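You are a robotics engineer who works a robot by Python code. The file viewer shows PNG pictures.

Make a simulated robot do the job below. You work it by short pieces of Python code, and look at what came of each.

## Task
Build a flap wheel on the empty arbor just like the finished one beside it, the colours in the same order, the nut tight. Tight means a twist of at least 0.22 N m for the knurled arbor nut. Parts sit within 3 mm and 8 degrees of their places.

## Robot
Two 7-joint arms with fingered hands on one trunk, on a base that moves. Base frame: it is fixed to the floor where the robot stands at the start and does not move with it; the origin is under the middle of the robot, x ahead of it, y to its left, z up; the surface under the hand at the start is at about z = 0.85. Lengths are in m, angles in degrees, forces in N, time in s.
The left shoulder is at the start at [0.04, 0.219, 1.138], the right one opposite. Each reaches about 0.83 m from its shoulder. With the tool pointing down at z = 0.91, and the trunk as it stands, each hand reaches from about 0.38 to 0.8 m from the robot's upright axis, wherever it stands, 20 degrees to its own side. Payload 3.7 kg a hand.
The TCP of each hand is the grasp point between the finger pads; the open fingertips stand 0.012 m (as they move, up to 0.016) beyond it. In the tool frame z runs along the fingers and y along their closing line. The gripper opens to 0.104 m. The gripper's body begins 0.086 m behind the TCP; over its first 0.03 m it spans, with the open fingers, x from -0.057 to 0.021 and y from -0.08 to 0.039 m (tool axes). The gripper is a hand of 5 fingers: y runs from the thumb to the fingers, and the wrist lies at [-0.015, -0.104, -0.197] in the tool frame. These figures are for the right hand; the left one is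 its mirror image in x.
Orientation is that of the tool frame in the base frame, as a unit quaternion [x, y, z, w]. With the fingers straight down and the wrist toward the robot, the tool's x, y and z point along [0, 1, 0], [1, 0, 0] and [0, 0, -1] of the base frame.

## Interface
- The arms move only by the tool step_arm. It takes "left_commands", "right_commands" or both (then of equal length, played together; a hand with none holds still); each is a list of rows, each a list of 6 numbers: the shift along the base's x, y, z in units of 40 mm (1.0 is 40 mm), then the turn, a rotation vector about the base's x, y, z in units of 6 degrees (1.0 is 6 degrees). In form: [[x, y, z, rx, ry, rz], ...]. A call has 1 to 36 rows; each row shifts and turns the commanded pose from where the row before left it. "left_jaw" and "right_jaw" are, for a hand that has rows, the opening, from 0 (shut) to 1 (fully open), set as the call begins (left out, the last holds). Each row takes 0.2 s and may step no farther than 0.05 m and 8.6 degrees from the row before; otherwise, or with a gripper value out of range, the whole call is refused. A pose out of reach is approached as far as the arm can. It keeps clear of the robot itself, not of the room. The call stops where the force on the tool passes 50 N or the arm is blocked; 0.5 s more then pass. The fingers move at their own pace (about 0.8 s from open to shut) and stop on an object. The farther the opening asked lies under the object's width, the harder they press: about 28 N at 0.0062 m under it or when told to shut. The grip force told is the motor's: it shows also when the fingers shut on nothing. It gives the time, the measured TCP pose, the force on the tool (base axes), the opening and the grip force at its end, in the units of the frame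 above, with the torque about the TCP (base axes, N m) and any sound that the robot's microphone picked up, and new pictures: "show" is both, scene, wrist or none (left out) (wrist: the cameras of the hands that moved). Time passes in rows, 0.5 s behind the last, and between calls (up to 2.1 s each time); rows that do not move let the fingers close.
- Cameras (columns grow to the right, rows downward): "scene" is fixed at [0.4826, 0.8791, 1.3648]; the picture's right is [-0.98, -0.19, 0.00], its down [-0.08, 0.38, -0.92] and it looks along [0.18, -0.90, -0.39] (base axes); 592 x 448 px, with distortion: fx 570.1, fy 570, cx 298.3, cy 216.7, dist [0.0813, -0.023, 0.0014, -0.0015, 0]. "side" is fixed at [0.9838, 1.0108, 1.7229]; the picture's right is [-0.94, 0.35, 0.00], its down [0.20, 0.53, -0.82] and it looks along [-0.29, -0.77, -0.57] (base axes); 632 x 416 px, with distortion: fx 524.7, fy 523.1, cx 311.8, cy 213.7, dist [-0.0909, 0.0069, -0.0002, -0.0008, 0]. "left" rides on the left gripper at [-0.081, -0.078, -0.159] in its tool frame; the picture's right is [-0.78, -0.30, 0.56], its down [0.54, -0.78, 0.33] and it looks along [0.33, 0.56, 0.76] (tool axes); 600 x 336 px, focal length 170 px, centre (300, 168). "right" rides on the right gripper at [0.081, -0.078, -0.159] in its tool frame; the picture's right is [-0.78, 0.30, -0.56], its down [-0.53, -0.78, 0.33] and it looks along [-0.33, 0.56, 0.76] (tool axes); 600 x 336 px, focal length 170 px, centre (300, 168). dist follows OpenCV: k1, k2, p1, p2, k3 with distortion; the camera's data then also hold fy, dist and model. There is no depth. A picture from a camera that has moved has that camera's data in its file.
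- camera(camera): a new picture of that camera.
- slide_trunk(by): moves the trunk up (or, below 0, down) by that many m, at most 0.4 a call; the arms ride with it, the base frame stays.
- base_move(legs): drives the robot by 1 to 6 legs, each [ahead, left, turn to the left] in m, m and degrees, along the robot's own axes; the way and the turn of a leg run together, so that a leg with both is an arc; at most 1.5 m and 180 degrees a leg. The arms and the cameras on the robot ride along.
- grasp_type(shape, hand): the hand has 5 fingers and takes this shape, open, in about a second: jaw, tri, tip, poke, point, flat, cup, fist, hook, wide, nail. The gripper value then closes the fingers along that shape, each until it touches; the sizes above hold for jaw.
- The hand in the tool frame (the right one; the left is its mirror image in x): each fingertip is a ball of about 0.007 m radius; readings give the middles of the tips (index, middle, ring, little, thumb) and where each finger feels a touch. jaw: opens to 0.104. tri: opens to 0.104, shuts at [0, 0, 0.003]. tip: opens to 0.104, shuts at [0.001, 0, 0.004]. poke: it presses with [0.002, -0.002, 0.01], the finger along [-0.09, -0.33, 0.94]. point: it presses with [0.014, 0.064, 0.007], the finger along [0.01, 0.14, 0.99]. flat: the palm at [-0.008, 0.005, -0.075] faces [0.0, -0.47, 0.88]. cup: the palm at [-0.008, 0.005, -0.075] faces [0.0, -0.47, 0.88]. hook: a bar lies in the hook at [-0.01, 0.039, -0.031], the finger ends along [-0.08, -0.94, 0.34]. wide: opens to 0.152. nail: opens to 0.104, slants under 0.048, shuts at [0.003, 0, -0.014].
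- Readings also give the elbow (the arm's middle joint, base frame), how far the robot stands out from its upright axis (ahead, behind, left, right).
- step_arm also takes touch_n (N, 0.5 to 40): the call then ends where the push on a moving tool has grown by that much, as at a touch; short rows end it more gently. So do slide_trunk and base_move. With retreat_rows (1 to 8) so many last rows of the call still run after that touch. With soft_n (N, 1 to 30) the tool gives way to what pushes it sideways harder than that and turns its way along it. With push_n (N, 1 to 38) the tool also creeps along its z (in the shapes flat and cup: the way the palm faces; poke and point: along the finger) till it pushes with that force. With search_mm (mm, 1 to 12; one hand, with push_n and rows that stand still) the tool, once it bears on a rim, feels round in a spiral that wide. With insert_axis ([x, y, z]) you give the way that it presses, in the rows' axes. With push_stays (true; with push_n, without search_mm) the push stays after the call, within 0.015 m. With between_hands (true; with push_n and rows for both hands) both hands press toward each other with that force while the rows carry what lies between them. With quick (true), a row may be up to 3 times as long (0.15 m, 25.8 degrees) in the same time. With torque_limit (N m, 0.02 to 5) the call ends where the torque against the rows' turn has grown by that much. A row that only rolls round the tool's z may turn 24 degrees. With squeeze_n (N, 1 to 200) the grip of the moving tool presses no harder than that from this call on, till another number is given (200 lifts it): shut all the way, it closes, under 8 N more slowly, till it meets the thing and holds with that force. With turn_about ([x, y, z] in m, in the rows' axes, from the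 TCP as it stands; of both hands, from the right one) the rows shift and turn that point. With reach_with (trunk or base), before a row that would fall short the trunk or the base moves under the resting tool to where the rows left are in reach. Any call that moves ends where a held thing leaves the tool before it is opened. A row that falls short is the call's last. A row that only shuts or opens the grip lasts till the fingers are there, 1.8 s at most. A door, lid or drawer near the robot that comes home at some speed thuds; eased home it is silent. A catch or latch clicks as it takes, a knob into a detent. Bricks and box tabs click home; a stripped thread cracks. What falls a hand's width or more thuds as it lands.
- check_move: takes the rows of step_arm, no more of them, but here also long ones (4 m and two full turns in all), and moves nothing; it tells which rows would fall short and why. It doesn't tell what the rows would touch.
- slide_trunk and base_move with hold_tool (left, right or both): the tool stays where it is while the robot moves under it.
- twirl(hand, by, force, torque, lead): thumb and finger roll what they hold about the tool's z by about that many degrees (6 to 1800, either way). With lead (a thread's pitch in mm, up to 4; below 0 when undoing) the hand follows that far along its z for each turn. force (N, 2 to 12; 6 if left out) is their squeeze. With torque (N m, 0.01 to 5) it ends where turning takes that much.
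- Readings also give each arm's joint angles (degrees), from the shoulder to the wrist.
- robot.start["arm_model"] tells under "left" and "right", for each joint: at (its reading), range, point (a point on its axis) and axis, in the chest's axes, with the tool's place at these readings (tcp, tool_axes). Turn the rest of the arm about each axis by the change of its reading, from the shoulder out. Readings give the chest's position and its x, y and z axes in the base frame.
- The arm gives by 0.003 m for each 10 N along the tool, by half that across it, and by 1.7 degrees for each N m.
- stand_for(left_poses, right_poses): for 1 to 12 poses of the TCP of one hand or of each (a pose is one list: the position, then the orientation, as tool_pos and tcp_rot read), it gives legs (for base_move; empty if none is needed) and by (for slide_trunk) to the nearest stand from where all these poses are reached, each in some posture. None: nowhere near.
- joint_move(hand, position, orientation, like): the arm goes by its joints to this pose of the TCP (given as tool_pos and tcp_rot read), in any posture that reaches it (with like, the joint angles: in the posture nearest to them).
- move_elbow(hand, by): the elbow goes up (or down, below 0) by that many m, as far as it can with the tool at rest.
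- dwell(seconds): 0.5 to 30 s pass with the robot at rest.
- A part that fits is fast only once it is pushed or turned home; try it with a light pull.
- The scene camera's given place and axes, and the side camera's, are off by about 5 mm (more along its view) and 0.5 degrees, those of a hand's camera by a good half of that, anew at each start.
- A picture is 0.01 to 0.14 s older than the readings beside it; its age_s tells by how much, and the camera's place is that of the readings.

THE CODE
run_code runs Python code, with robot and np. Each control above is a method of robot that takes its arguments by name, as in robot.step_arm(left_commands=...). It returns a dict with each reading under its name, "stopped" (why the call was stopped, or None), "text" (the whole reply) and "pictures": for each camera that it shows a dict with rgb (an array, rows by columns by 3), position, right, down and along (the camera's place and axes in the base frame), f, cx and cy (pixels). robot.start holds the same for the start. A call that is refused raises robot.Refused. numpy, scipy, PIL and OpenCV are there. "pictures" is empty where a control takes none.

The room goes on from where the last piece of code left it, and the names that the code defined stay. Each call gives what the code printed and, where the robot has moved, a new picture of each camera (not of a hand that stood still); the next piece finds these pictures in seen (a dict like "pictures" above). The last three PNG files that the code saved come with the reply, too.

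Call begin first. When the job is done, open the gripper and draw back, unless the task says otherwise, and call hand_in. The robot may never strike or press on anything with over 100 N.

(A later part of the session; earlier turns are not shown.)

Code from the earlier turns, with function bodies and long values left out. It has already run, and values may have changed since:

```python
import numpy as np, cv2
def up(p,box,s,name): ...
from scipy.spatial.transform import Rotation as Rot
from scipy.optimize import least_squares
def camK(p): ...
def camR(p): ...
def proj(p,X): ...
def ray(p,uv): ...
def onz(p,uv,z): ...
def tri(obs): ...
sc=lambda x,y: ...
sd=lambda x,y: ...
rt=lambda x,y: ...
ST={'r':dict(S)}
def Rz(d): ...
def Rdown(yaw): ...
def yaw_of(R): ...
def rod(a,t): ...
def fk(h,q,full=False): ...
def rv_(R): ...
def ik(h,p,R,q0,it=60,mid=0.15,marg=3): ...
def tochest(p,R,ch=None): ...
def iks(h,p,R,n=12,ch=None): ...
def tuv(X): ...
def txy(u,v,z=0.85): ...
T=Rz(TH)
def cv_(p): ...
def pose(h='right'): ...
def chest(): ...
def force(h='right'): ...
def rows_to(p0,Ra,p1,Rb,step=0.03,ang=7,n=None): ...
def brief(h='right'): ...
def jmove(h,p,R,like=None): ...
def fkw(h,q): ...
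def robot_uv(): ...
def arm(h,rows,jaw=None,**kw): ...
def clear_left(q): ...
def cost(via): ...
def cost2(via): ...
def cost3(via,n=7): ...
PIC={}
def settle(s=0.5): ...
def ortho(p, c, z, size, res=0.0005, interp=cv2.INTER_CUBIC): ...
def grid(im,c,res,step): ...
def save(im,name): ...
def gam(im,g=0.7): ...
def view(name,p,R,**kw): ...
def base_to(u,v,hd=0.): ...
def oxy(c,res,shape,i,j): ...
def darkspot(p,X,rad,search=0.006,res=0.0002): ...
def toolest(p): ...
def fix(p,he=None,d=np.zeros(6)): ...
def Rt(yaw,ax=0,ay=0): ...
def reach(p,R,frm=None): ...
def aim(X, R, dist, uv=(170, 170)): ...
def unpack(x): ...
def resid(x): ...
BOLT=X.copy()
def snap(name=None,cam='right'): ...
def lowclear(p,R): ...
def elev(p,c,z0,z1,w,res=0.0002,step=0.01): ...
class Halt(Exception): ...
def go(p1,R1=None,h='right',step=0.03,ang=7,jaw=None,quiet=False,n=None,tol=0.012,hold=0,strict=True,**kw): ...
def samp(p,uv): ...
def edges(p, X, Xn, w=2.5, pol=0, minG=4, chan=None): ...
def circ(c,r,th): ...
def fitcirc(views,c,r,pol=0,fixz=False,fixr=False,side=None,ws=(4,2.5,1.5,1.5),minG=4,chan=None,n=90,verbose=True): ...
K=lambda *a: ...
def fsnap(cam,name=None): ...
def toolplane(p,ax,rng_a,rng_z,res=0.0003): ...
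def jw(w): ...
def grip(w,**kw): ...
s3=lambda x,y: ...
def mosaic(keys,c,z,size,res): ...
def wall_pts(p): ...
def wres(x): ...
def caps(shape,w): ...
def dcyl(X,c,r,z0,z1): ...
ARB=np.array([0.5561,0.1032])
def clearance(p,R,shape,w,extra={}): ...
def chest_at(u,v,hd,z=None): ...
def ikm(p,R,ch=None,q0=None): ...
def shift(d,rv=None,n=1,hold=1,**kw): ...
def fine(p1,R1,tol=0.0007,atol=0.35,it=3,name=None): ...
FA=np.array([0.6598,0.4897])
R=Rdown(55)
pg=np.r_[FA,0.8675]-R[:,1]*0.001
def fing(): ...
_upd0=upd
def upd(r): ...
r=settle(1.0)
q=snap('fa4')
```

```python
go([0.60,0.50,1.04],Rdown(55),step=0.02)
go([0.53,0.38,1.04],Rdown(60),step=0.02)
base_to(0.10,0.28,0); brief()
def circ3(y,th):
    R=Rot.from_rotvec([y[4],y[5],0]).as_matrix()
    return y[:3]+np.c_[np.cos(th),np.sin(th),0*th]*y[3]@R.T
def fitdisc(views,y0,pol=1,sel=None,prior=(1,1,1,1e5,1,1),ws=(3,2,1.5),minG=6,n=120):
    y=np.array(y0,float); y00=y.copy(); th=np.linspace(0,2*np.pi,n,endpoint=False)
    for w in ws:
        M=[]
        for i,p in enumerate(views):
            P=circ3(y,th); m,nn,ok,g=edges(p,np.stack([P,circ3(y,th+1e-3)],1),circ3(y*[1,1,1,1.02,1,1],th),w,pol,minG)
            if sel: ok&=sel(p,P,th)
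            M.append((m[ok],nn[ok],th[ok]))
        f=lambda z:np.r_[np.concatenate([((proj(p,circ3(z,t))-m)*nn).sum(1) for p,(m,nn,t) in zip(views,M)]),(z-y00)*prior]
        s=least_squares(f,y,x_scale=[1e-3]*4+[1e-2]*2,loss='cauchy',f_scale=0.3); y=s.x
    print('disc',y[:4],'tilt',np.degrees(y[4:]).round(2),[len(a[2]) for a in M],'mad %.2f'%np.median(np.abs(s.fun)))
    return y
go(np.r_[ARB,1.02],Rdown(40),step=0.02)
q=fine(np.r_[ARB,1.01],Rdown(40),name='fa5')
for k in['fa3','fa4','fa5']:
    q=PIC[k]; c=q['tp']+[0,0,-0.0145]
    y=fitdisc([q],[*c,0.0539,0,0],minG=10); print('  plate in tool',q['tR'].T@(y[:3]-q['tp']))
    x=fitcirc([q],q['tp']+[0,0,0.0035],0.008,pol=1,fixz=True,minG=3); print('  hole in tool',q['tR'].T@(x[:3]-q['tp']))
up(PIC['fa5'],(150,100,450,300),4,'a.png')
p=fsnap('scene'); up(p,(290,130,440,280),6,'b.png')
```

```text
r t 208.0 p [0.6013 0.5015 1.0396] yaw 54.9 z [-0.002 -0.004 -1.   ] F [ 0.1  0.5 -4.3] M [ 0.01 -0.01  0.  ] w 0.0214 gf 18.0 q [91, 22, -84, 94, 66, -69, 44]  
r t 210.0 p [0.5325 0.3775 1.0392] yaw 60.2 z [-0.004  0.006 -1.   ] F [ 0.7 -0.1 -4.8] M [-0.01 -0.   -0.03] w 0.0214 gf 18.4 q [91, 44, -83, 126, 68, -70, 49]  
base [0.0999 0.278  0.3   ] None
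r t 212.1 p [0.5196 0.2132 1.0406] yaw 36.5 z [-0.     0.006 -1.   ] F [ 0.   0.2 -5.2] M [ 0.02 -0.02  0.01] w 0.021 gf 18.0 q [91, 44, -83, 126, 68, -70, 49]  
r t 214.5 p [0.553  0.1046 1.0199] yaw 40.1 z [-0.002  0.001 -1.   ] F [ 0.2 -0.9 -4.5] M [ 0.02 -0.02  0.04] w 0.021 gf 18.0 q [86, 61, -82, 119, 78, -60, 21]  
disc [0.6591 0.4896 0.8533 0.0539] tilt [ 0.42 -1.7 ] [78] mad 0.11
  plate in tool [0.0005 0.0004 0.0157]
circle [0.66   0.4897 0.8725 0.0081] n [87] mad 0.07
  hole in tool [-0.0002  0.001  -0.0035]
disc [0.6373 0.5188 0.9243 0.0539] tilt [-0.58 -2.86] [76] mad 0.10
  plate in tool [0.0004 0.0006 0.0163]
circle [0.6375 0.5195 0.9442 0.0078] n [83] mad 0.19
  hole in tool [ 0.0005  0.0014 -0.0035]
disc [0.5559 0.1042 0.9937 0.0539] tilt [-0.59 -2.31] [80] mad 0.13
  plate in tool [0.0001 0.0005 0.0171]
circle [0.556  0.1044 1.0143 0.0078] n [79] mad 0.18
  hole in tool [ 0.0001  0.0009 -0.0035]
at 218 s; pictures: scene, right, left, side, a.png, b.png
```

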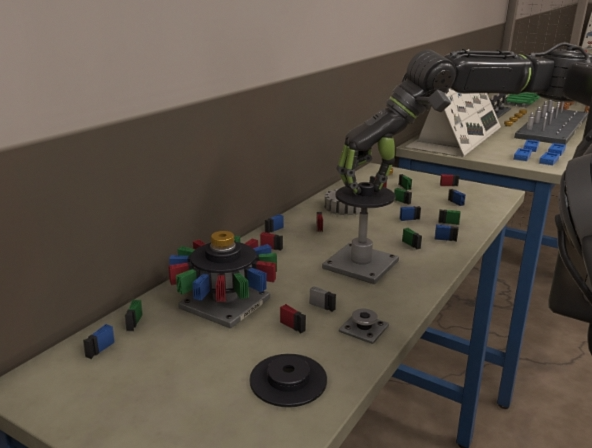

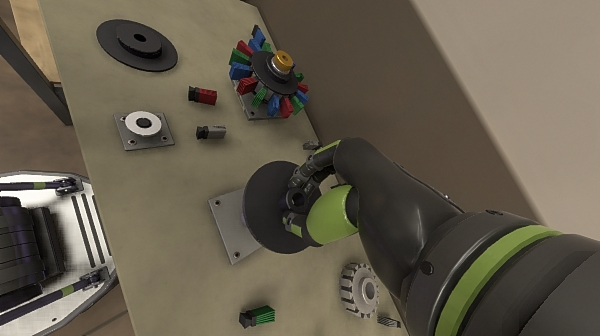

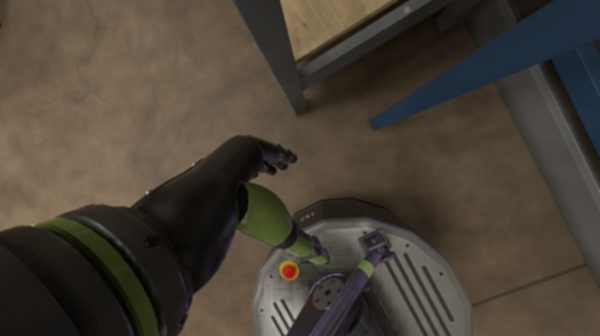

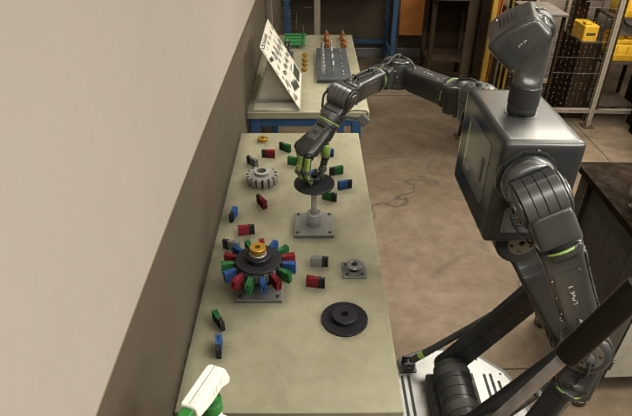

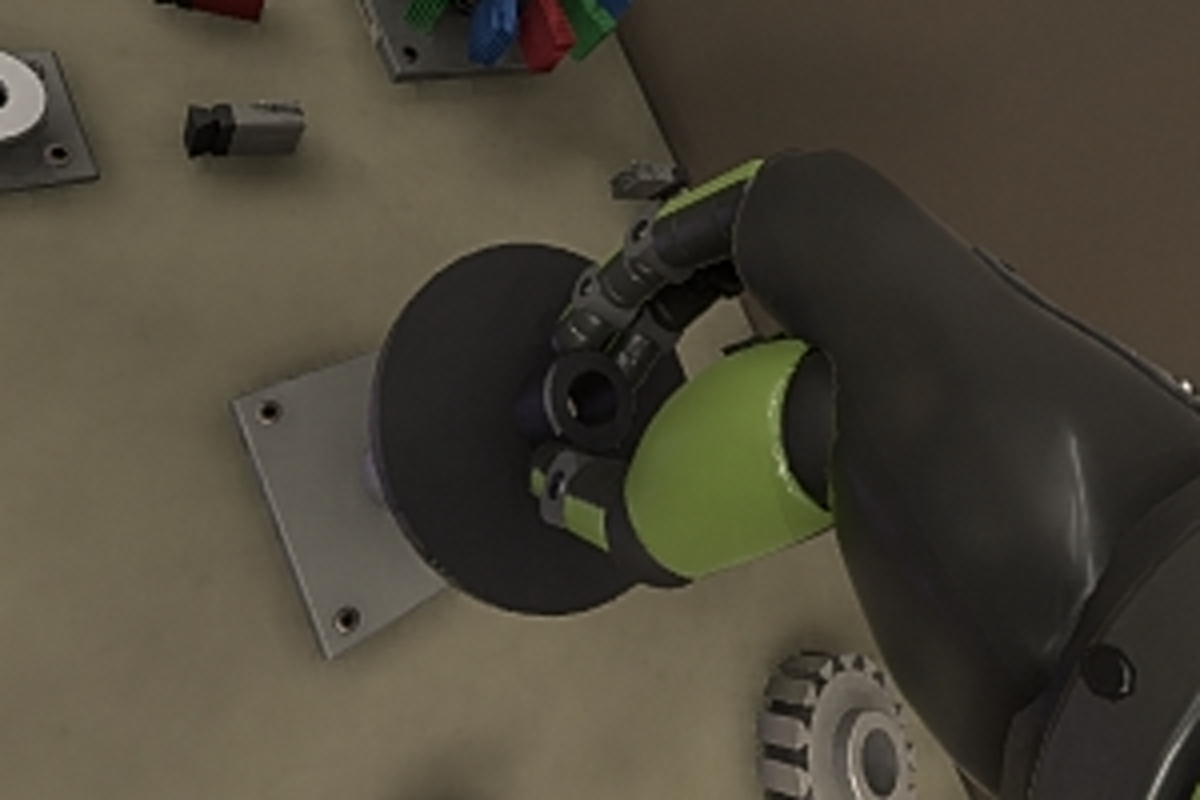

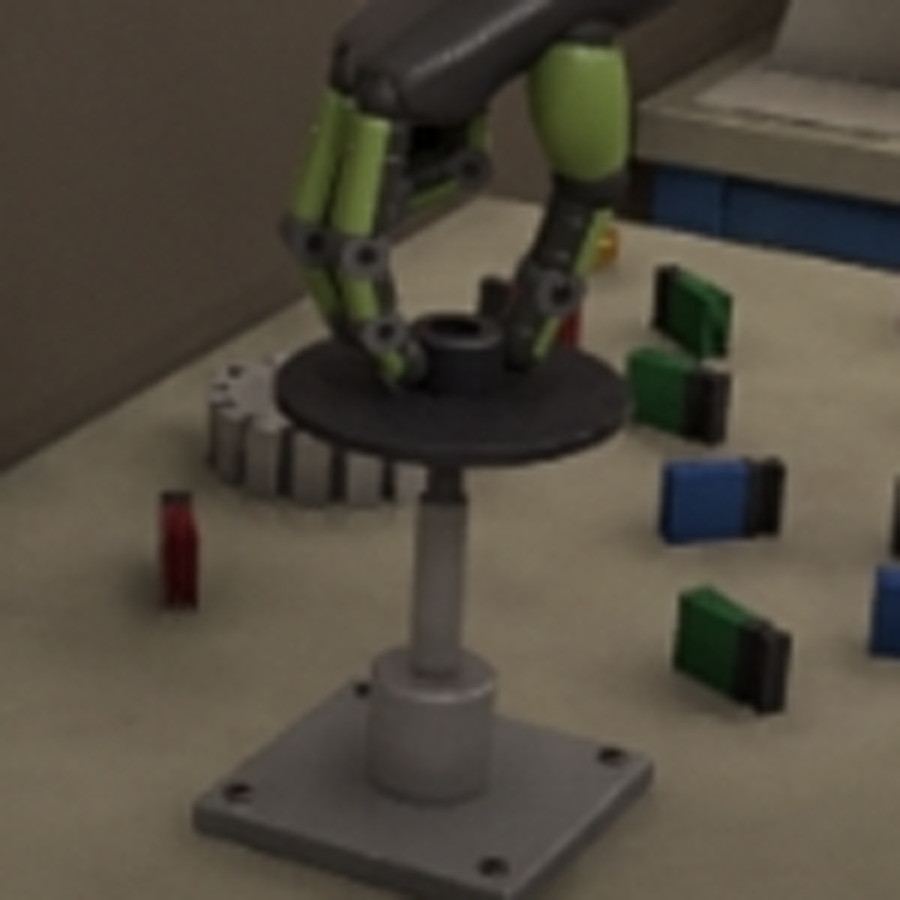

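```python
def boltoff(q,idx=(0,1,2,3),thr=18,verbose=True):
    o=[]
    for j in idx:
        d=darkspot(q,BOLT[j],0.0025,0.003)
        if d is not None and d[1]>thr: o.append(np.r_[d[2]-BOLT[j][:2],j,d[1]])
    o=np.array(o)
    if verbose: print('bolts',(o*[1e3,1e3,1,1]).round(1).tolist() if len(o) else None)
    return o
q=PIC['fa5']; o=boltoff(q,(0,1)); off=o[:,:2].mean(0)
hole=q['tp']+q['tR']@[0,0.0007,0.019]
d=ARB+off-hole[:2]; print('shift',d)
shift(np.r_[d,-0.012],n=3); settle(); q=snap(); o=boltoff(q,(0,1)); d=ARB+o[:,:2].mean(0)-(q['tp']+q['tR']@[0,0.0007,0.019])[:2]; print('left',d,q['tp'])
shift(np.r_[d,0]); settle()
r=shift([0,0,-0.035],n=14,touch_n=4); brief(); fing()
```

```text
bolts [[0.6, 0.7, 0.0, 31.6], [0.8, 0.5, 1.0, 31.6]]
shift [ 0.0007 -0.0004]
bolts [[0.2, 0.1, 0.0, 32.5], [0.5, -0.6, 1.0, 32.2]]
left [-0.0006 -0.0017] [0.5565 0.1042 0.999 ]
r t 224.2 p [0.5562 0.1018 0.9622] yaw 40.1 z [ 0.005  0.005 -1.   ] F [ 1.1  1.  -3.6] M [ 0.   -0.04  0.01] w 0.0205 gf 17.9 q [79, 62, -85, 118, 71, -53, 21]  
 tips [[0.0095, 0.0163, 0.0028], [-0.0092, 0.0169, 0.0041], [-0.0253, -0.0032, -0.0652], [-0.0368, -0.0046, -0.0693], [0.0002, -0.0183, 0.0034]] touch [[0.0061, 0.014, 0.003], [-0.0067, 0.0136, 0.0049], None, None, [-0.0001, -0.0138, 0.0033]]
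at 224 s; pictures: scene, right, side
```

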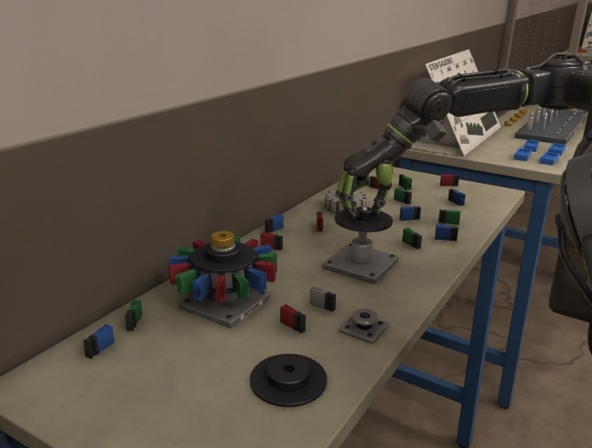

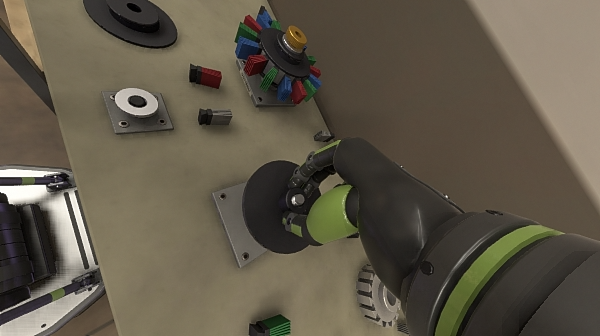

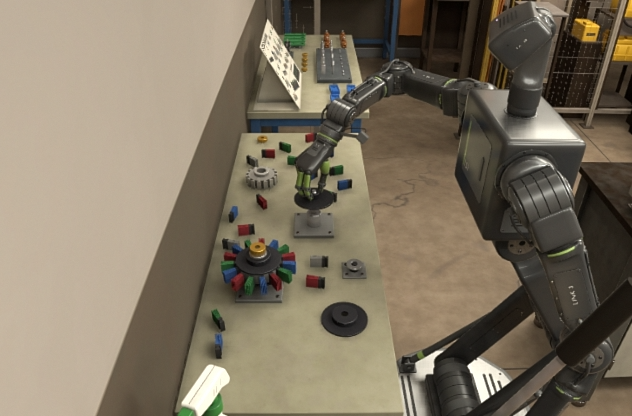

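```python
r=shift([0.0003,0.0005,-0.05],n=20,touch_n=5); brief(); fing()
settle(1.0); brief()
q=snap('fa6'); up(q,(150,100,450,300),4,'a.png')
```

```text
r t 228.4 p [0.5556 0.1036 0.9208] yaw 40.1 z [ 0.005  0.005 -1.   ] F [ 1.1  0.6 -3.2] M [-0.04  0.   -0.03] w 0.0202 gf 19.0 q [75, 61, -88, 117, 65, -48, 22] STOP stopped in row 19 (right hand): the force on the tool changed by as much as was asked; the commanded pose now lies on the row's line, as far along as the tool got
 tips [[0.0089, 0.018, 0.0038], [-0.0092, 0.0169, 0.0041], [-0.0253, -0.0032, -0.0652], [-0.0368, -0.0046, -0.0693], [0.0002, -0.0183, 0.0034]] touch [[0.0073, 0.0136, 0.003], [-0.007, 0.013, 0.0043], None, None, [0.001, -0.014, 0.0033]]
r t 229.4 p [0.5556 0.1037 0.9208] yaw 40.1 z [ 0.005  0.005 -1.   ] F [ 2.4 -2.2 -2.6] M [-0.    0.04  0.04] w 0.0202 gf 18.2 q [75, 61, -88, 117, 65, -48, 22]
at 229 s; pictures: scene, right, side, a.png
```

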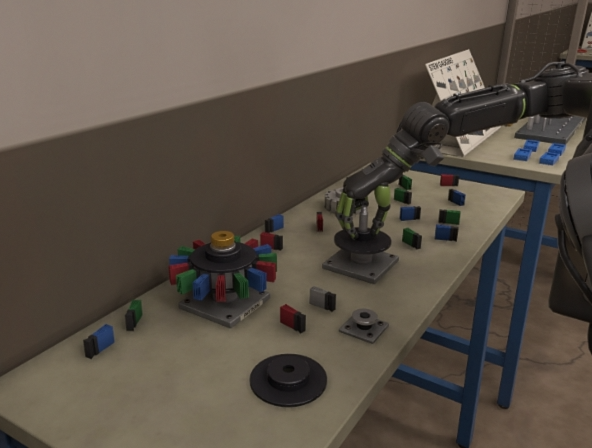

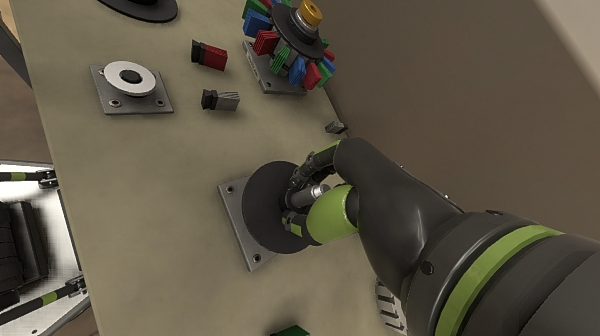

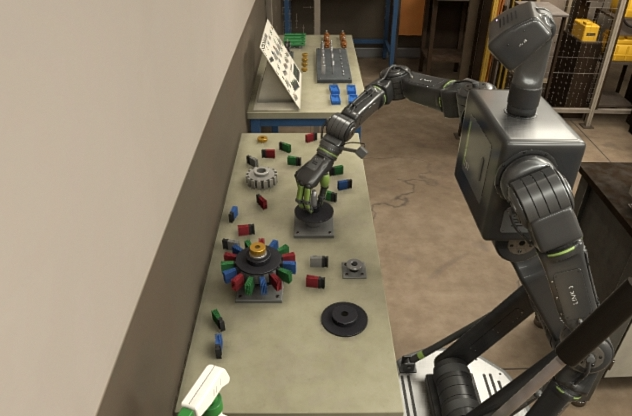

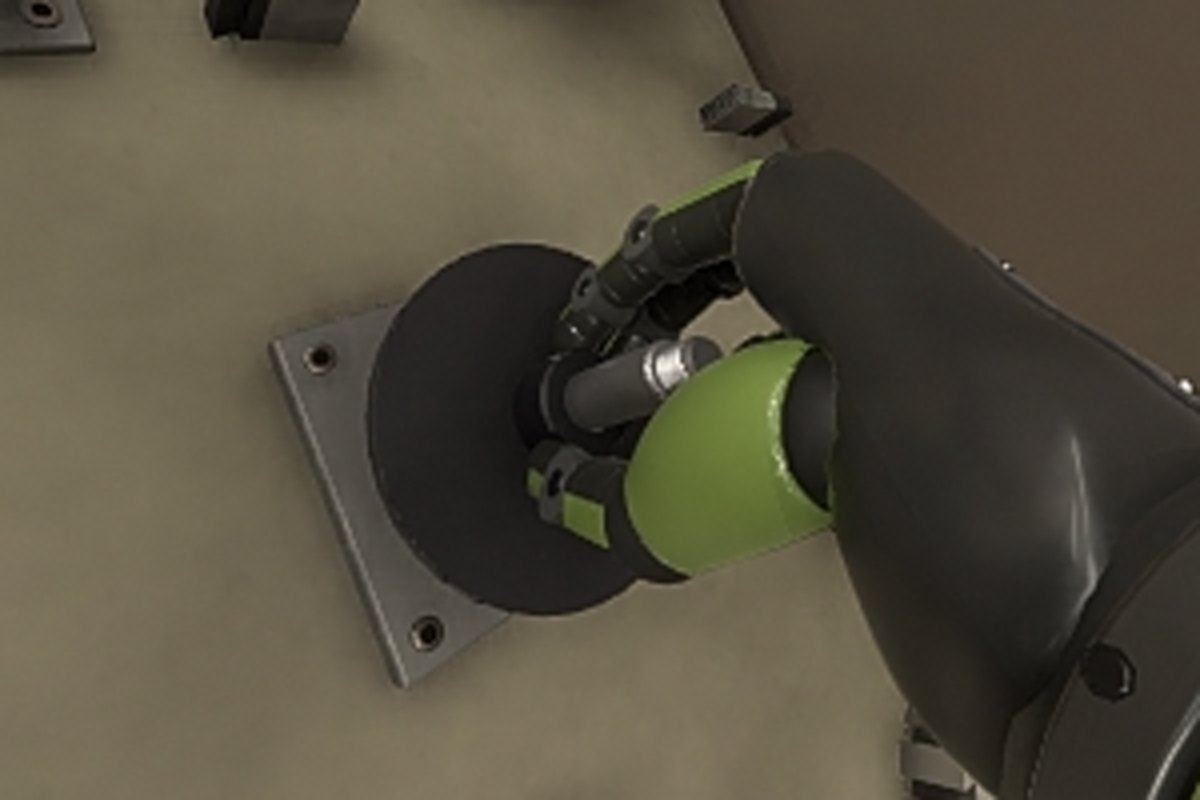

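```python
grip(0.046); brief(); fing()
shift([0,0,0.09],n=6); 
q=view('fa7',np.r_[ARB,1.02]-Rdown(40)[:,0]*0.07,Rdown(40))
x=fitcirc([q],[*ARB,0.904],0.0539,pol=1,side='far',fixr=True); boltoff(q)
HUB=np.array([0.7218,-0.1419])
for yaw in (0,20,40,60): print(yaw,clearance(np.r_[HUB,0.9],Rdown(yaw),'tri',0.06),[ikm(np.r_[HUB,0.9],Rdown(yaw),chest_at(*st)) for st in[(0.1,0.28,0),(0.12,0.12,0)]])
up(q,(100,100,400,300),4,'a.png')
```

```text
r t 231.5 p [0.5557 0.1036 0.9206] yaw 40.1 z [ 0.005  0.005 -1.   ] F [-0.   0.6  0.5] M [0.02 0.02 0.  ] w 0.0465 gf 0.0 q [75, 61, -88, 116, 65, -48, 22]  
 tips [[0.0089, 0.03, 0.0036], [-0.0088, 0.0306, 0.0035], [-0.0245, -0.0076, -0.056], [-0.0377, -0.0078, -0.0617], [-0.0001, -0.0318, 0.0028]] touch None
r t 234.6 p [0.603  0.0495 1.021 ] yaw 39.7 z [ 0.001 -0.004 -1.   ] F [0.4 0.4 0.3] M [ 0.03 -0.03  0.  ] w 0.0465 gf 0.1 q [86, 62, -81, 106, 87, -58, 4]  
circle [0.5562 0.1027 0.9036 0.0539] n [63] mad 0.07
bolts [[0.0, -0.5, 0.0, 30.2], [0.5, -0.5, 1.0, 35.5]]
0 {'wall': 41.7, 'pat': 323.1, 'arb': 170.2} [([67, 54, -71, 65, 71, -48, 12], 63), ([68, 47, -76, 86, 50, -58, 45], 57)]
20 {'wall': 41.4, 'pat': 355.2, 'arb': 188.3} [([66, 51, -64, 54, 89, -52, -25], 52), ([67, 48, -73, 81, 67, -51, 14], 63)]
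40 {'wall': 47.5, 'pat': 363.9, 'arb': 219.2} [([68, 42, -56, 34, 97, -66, -60], 32), ([66, 46, -68, 72, 86, -53, -22], 62)]
60 {'wall': 42.8, 'pat': 353.7, 'arb': 251.6} [None, ([66, 40, -62, 58, 97, -65, -53], 50)]
at 235 s; pictures: scene, right, side, a.png
```

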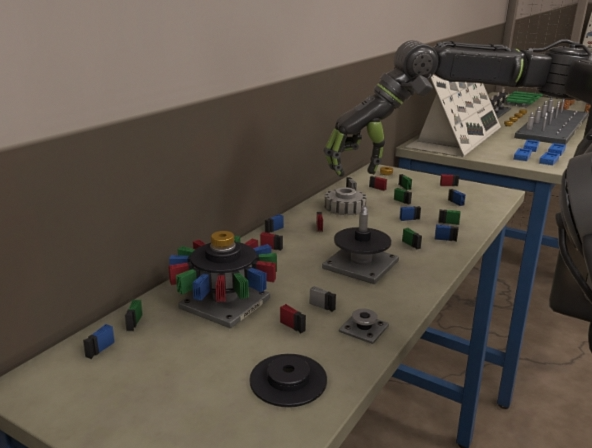

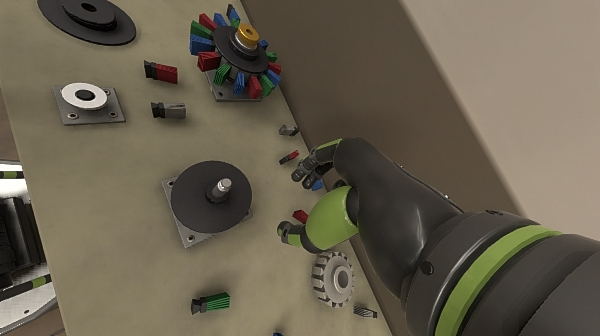

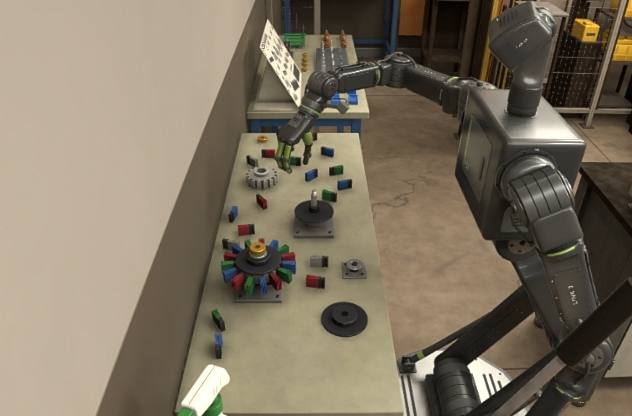

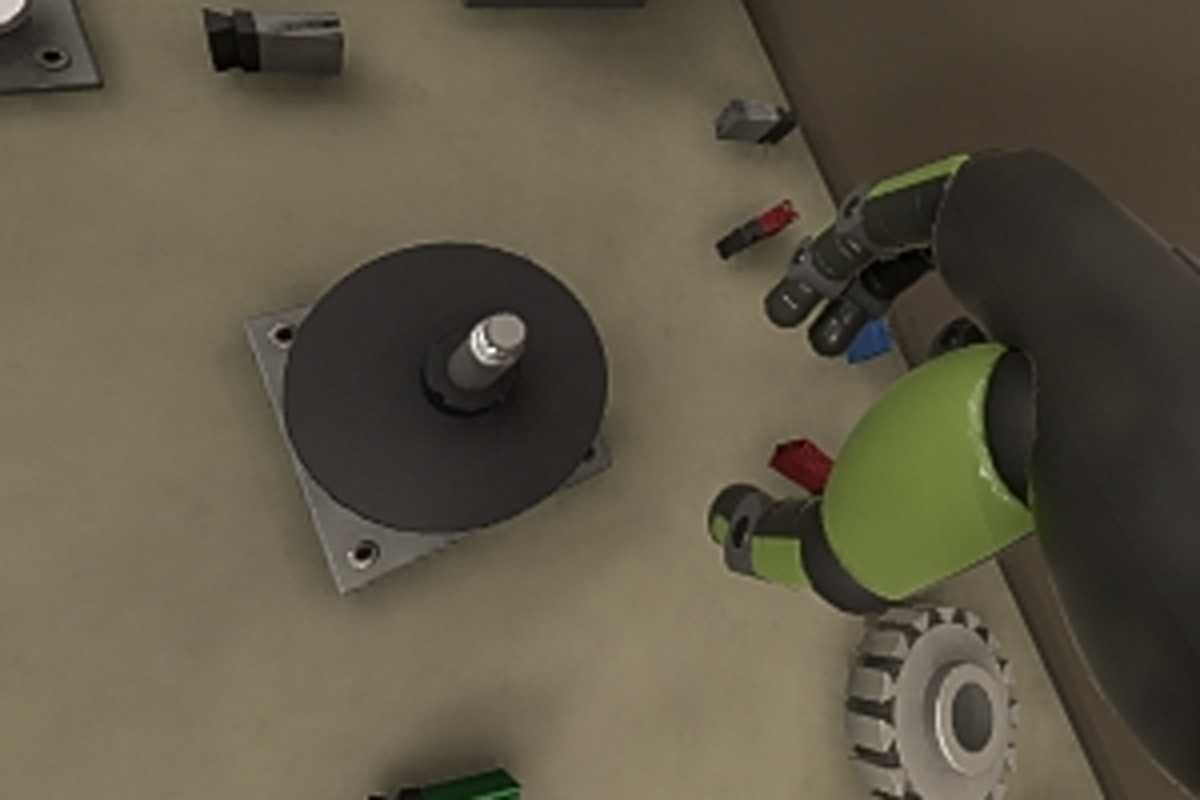

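```python
base_to(0.11,0.19,0)
grip(0.104)
R=Rdown(15)
q=view('h1',np.r_[HUB,0.97]-R[:,0]*0.05,R)
b=fitcirc([q]+K('s1','s2','s3','s4'),[*HUB,0.890],0.0153,pol=1)
b1=fitcirc([q],b[:3],b[3],pol=1,fixz=True)
f=fitcirc([q]+K('s2','s3','s4'),[*HUB,0.882],0.0402,pol=-1,ws=(1.5,1,1))
save(grid(gam(ortho(q,HUB,f[2],0.12,0.00012)),HUB,0.00012,0.01),'a.png')
```

```text
base [0.1112 0.1881 0.4   ] None
r t 244.1 p [ 0.7363 -0.1904  0.9719] yaw 15.2 z [ 0.004 -0.002 -1.   ] F [-0.4  0.5 -0.5] M [0.02 0.01 0.02] w 0.0955 gf 0.0 q [81, 55, -81, 68, 86, -52, -3]  
circle [ 0.7216 -0.142   0.8904  0.0152] n [64, 84, 81, 79, 82] mad 0.18
circle [ 0.7204 -0.1416  0.8904  0.0152] n [86] mad 0.06
circle [ 0.7211 -0.1421  0.879   0.0415] n [46, 66, 51, 72] mad 0.20
at 244 s; pictures: scene, right, left, side, a.png
```

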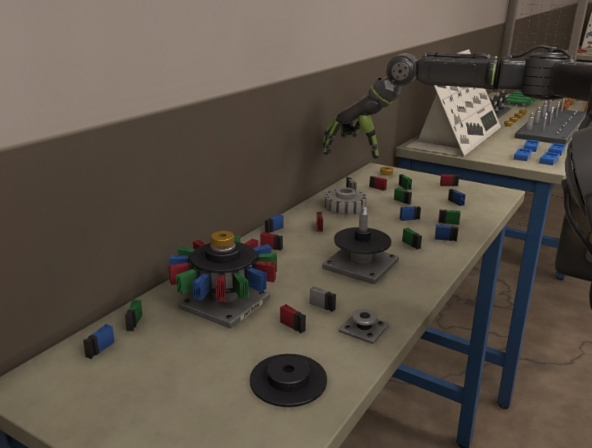

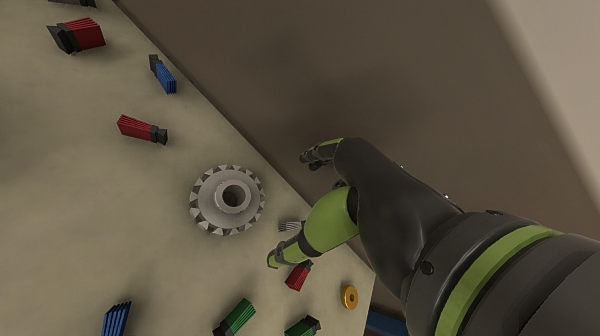

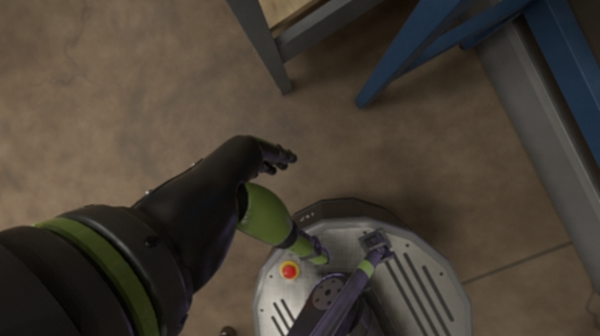

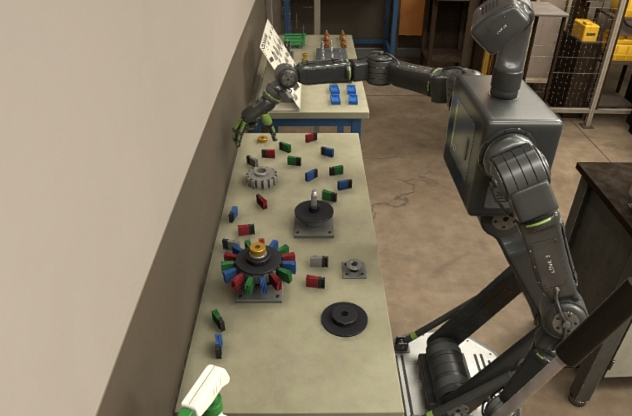

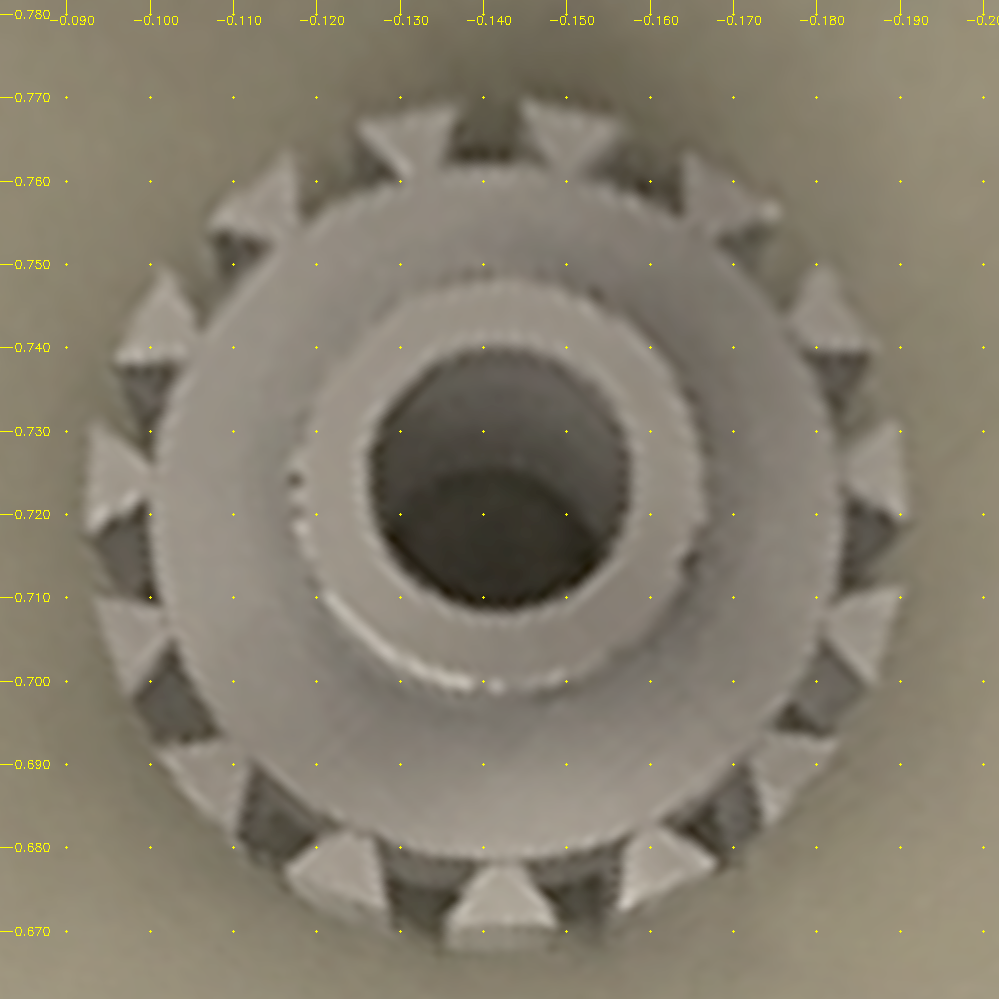

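```python
fing()
HUB=np.array([0.7212,-0.1418])
go(np.r_[HUB[0]-0.06,HUB[1],0.99],R)
upd(robot.grasp_type(shape='wide',hand='right')); brief(); fing()
for j in(0.8,0.65):
    arm('right',[[0.]*6]*3,jaw=j); brief(); fing()
```

```text
tips [[0.0087, 0.0577, 0.0026], [-0.0091, 0.0587, 0.0035], [-0.0245, -0.0076, -0.056], [-0.0377, -0.0078, -0.0617], [0.0006, -0.0592, 0.0011]] touch None
r t 247.5 p [ 0.6581 -0.1399  0.9894] yaw 14.5 z [-0.004 -0.003 -1.   ] F [ 0.5  0.6 -0.3] M [ 0.01 -0.04 -0.01] w 0.0955 gf 0.0 q [81, 66, -81, 96, 75, -56, 19]  
r t 248.4 p [ 0.66   -0.1401  0.9893] yaw 14.5 z [-0.007 -0.001 -1.   ] F [ 0.6 -1.  -0.1] M [0.02 0.01 0.01] w 0.1515 gf 0.0 q [81, 66, -81, 96, 76, -56, 19]  
 tips [[0.006, 0.082, -0.0142], [-0.0111, 0.0831, -0.0141], [-0.0271, 0.0737, -0.0114], [-0.0452, 0.0696, -0.0279], [-0.0009, -0.0831, -0.0141]] touch None
r t 250.0 p [ 0.66   -0.1402  0.9893] yaw 14.5 z [-0.007 -0.001 -1.   ] F [0.4 1.  0.8] M [-0.    0.01  0.04] w 0.1223 gf 0.1 q [81, 66, -81, 96, 75, -56, 19]  
 tips [[0.0065, 0.0682, -0.0034], [-0.0117, 0.0672, -0.0021], [-0.0273, 0.0677, -0.0047], [-0.0439, 0.0669, -0.0251], [-0.0004, -0.0673, -0.0036]] touch None
r t 251.6 p [ 0.66   -0.1401  0.9893] yaw 14.5 z [-0.007 -0.001 -1.   ] F [-0.1 -0.1  0.2] M [-0.02  0.02 -0.02] w 0.0926 gf 0.0 q [81, 66, -81, 96, 75, -56, 19]  
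 tips [[0.0063, 0.0562, 0.0029], [-0.0101, 0.0566, 0.0045], [-0.0275, 0.0571, -0.0001], [-0.0432, 0.0545, -0.0186], [0.0005, -0.0572, 0.0016]] touch None
at 252 s; pictures: scene, right, side
```

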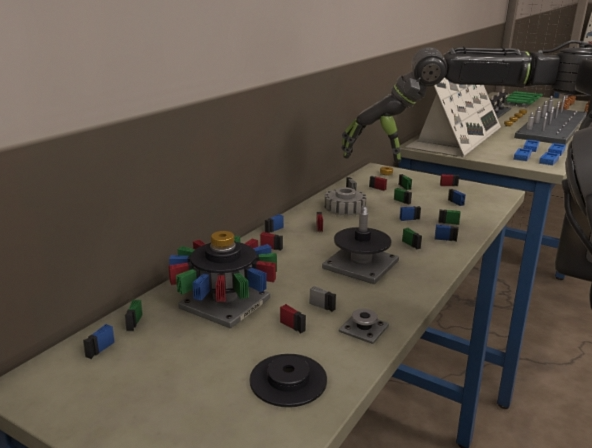

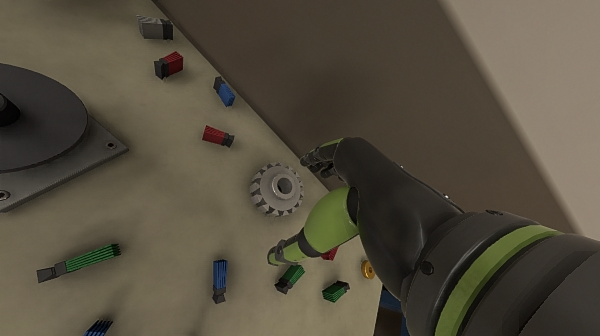

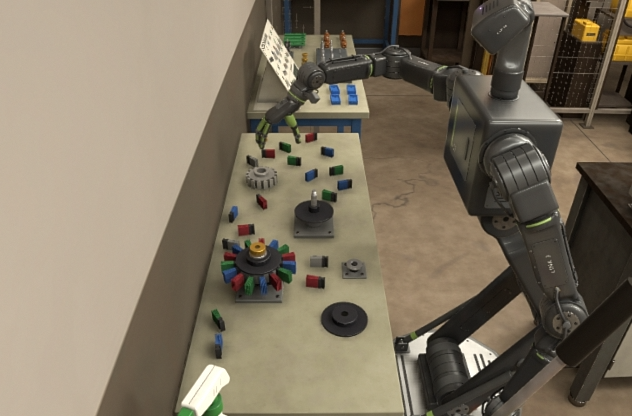

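```python
arm('right',[[0.]*6]*3,jaw=0.77); fing()
R=Rdown(10); pg=np.r_[HUB,0.872]+R[:,0]*0.004
go(pg+[0,0,0.06],R,step=0.02)
q=fine(pg+[0,0,0.045],R) if False else None
go(pg+[0,0,0.035],R,step=0.01); q=fine(pg+[0,0,0.035],R)
b=fitcirc([q],[*HUB,0.8904],0.0152,pol=1,fixz=True); print(q['tR'].T@(b[:3]-q['tp']))
r=shift([0,0,-0.035],n=7,touch_n=3); brief(); fing()
q=snap('h2'); up(q,(150,100,450,300),4,'a.png')
```

```text
tips [[0.0059, 0.0645, -0.001], [-0.0105, 0.0656, -0.0002], [-0.0272, 0.0657, -0.0038], [-0.0433, 0.0615, -0.0225], [0.0, -0.0667, -0.003]] touch None
r t 256.4 p [ 0.7216 -0.1393  0.9317] yaw 10.1 z [ 0.003 -0.002 -1.   ] F [-0.3 -0.   0.1] M [-0.02 -0.02  0.02] w 0.1174 gf 0.1 q [79, 55, -86, 79, 72, -48, 20]  
r t 257.5 p [ 0.7219 -0.1378  0.9071] yaw 10.1 z [ 0.002 -0.001 -1.   ] F [-0.1 -0.6  0.5] M [ 0.02  0.02 -0.05] w 0.1174 gf 0.1 q [76, 54, -86, 78, 71, -46, 21]  
circle [ 0.7209 -0.1423  0.8904  0.0152] n [86] mad 0.07
[-0.0033 -0.0006  0.017 ]
r t 263.0 p [ 0.7205 -0.138   0.8718] yaw 10.0 z [ 0.002 -0.001 -1.   ] F [-0.9  0.1 -0.3] M [ 0.    0.   -0.01] w 0.1174 gf 0.1 q [72, 53, -86, 76, 70, -42, 21]  
 tips [[0.0059, 0.0645, -0.001], [-0.0105, 0.0656, -0.0002], [-0.0272, 0.0657, -0.0038], [-0.0423, 0.061, -0.0223], [0.0, -0.0667, -0.003]] touch None
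at 263 s; pictures: scene, right, side, a.png
```

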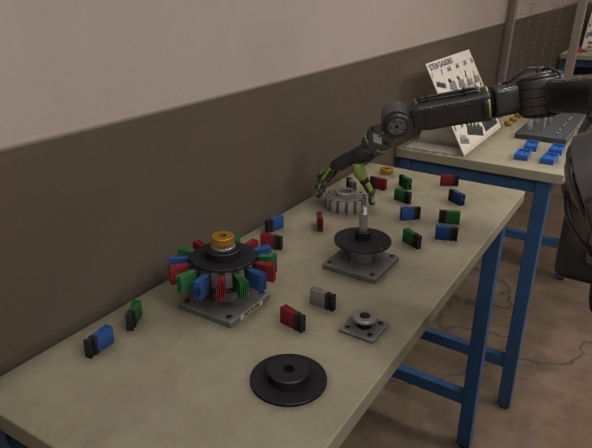

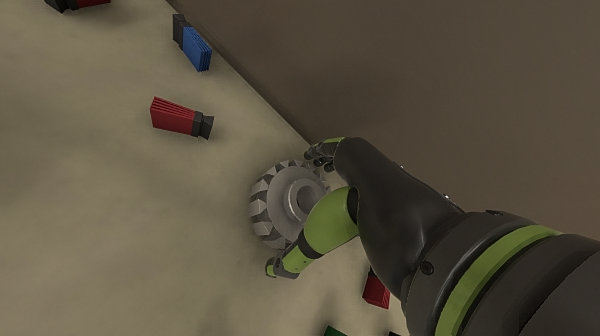

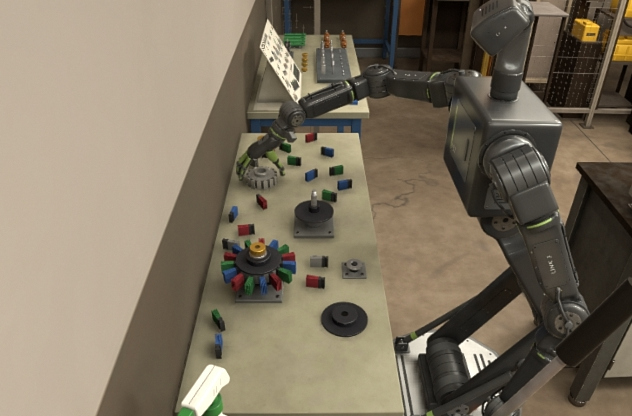

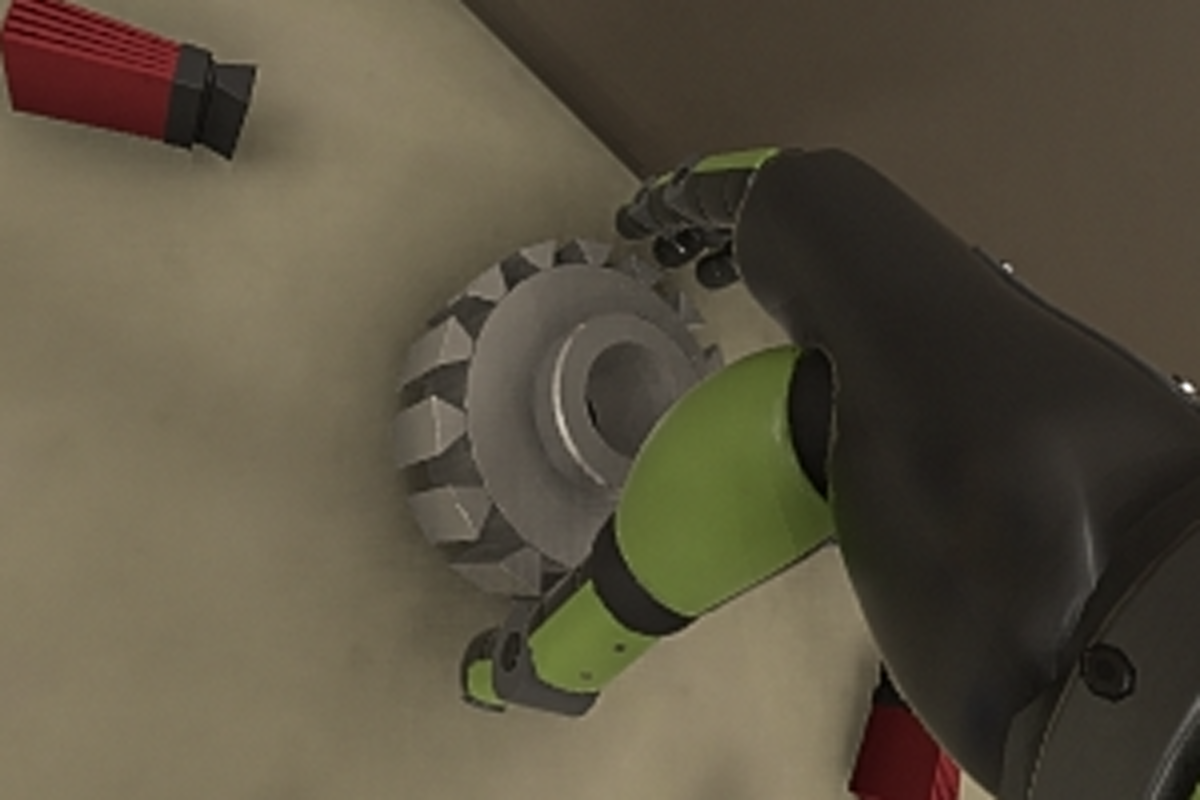

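```python
arm('right',[[0.]*6]*3,jaw=0.5,squeeze_n=25); brief(); fing()
q=snap('h3')
shift([0,0,0.012],n=4); settle(1.0); brief(); fing()
q=snap('h4'); 
save(np.hstack([cv2.resize(PIC[k]['rgb'][120:280,220:380],None,fx=4.5,fy=4.5,interpolation=cv2.INTER_CUBIC) for k in('h3','h4')]),'a.png')
```

```text
r t 264.3 p [ 0.7198 -0.1379  0.8745] yaw 9.8 z [-0.002 -0.003 -1.   ] F [-1.4 -0.4  2.2] M [-0.08  0.14 -0.05] w 0.0968 gf 24.8 q [73, 53, -86, 76, 70, -42, 21]  
 tips [[0.0074, 0.0528, 0.0045], [-0.0122, 0.0506, 0.0034], [-0.028, 0.0485, 0.0012], [-0.0418, 0.0442, -0.0132], [0.0012, -0.0568, 0.0026]] touch [[0.0059, 0.049, 0.0027], [-0.0088, 0.0491, 0.0047], [-0.0259, 0.0439, 0.0012], None, [0.0009, -0.0506, -0.0064]]
r t 267.2 p [ 0.7187 -0.1382  0.8838] yaw 10.0 z [-0.005 -0.001 -1.   ] F [ 0.   0.2 -3.8] M [0.   0.   0.02] w 0.0899 gf 24.9 q [74, 53, -86, 77, 70, -44, 21]  
 tips [[0.0084, 0.0518, 0.0033], [-0.0134, 0.0489, 0.0038], [-0.0278, 0.0504, 0.0009], [-0.0429, 0.0448, -0.0124], [-0.0003, -0.054, 0.0034]] touch [[0.0067, 0.0492, 0.0021], [-0.0105, 0.051, 0.002], [-0.0265, 0.0458, 0.0016], None, [0.0003, -0.0477, -0.0057]]
at 267 s; pictures: scene, right, side, a.png
```

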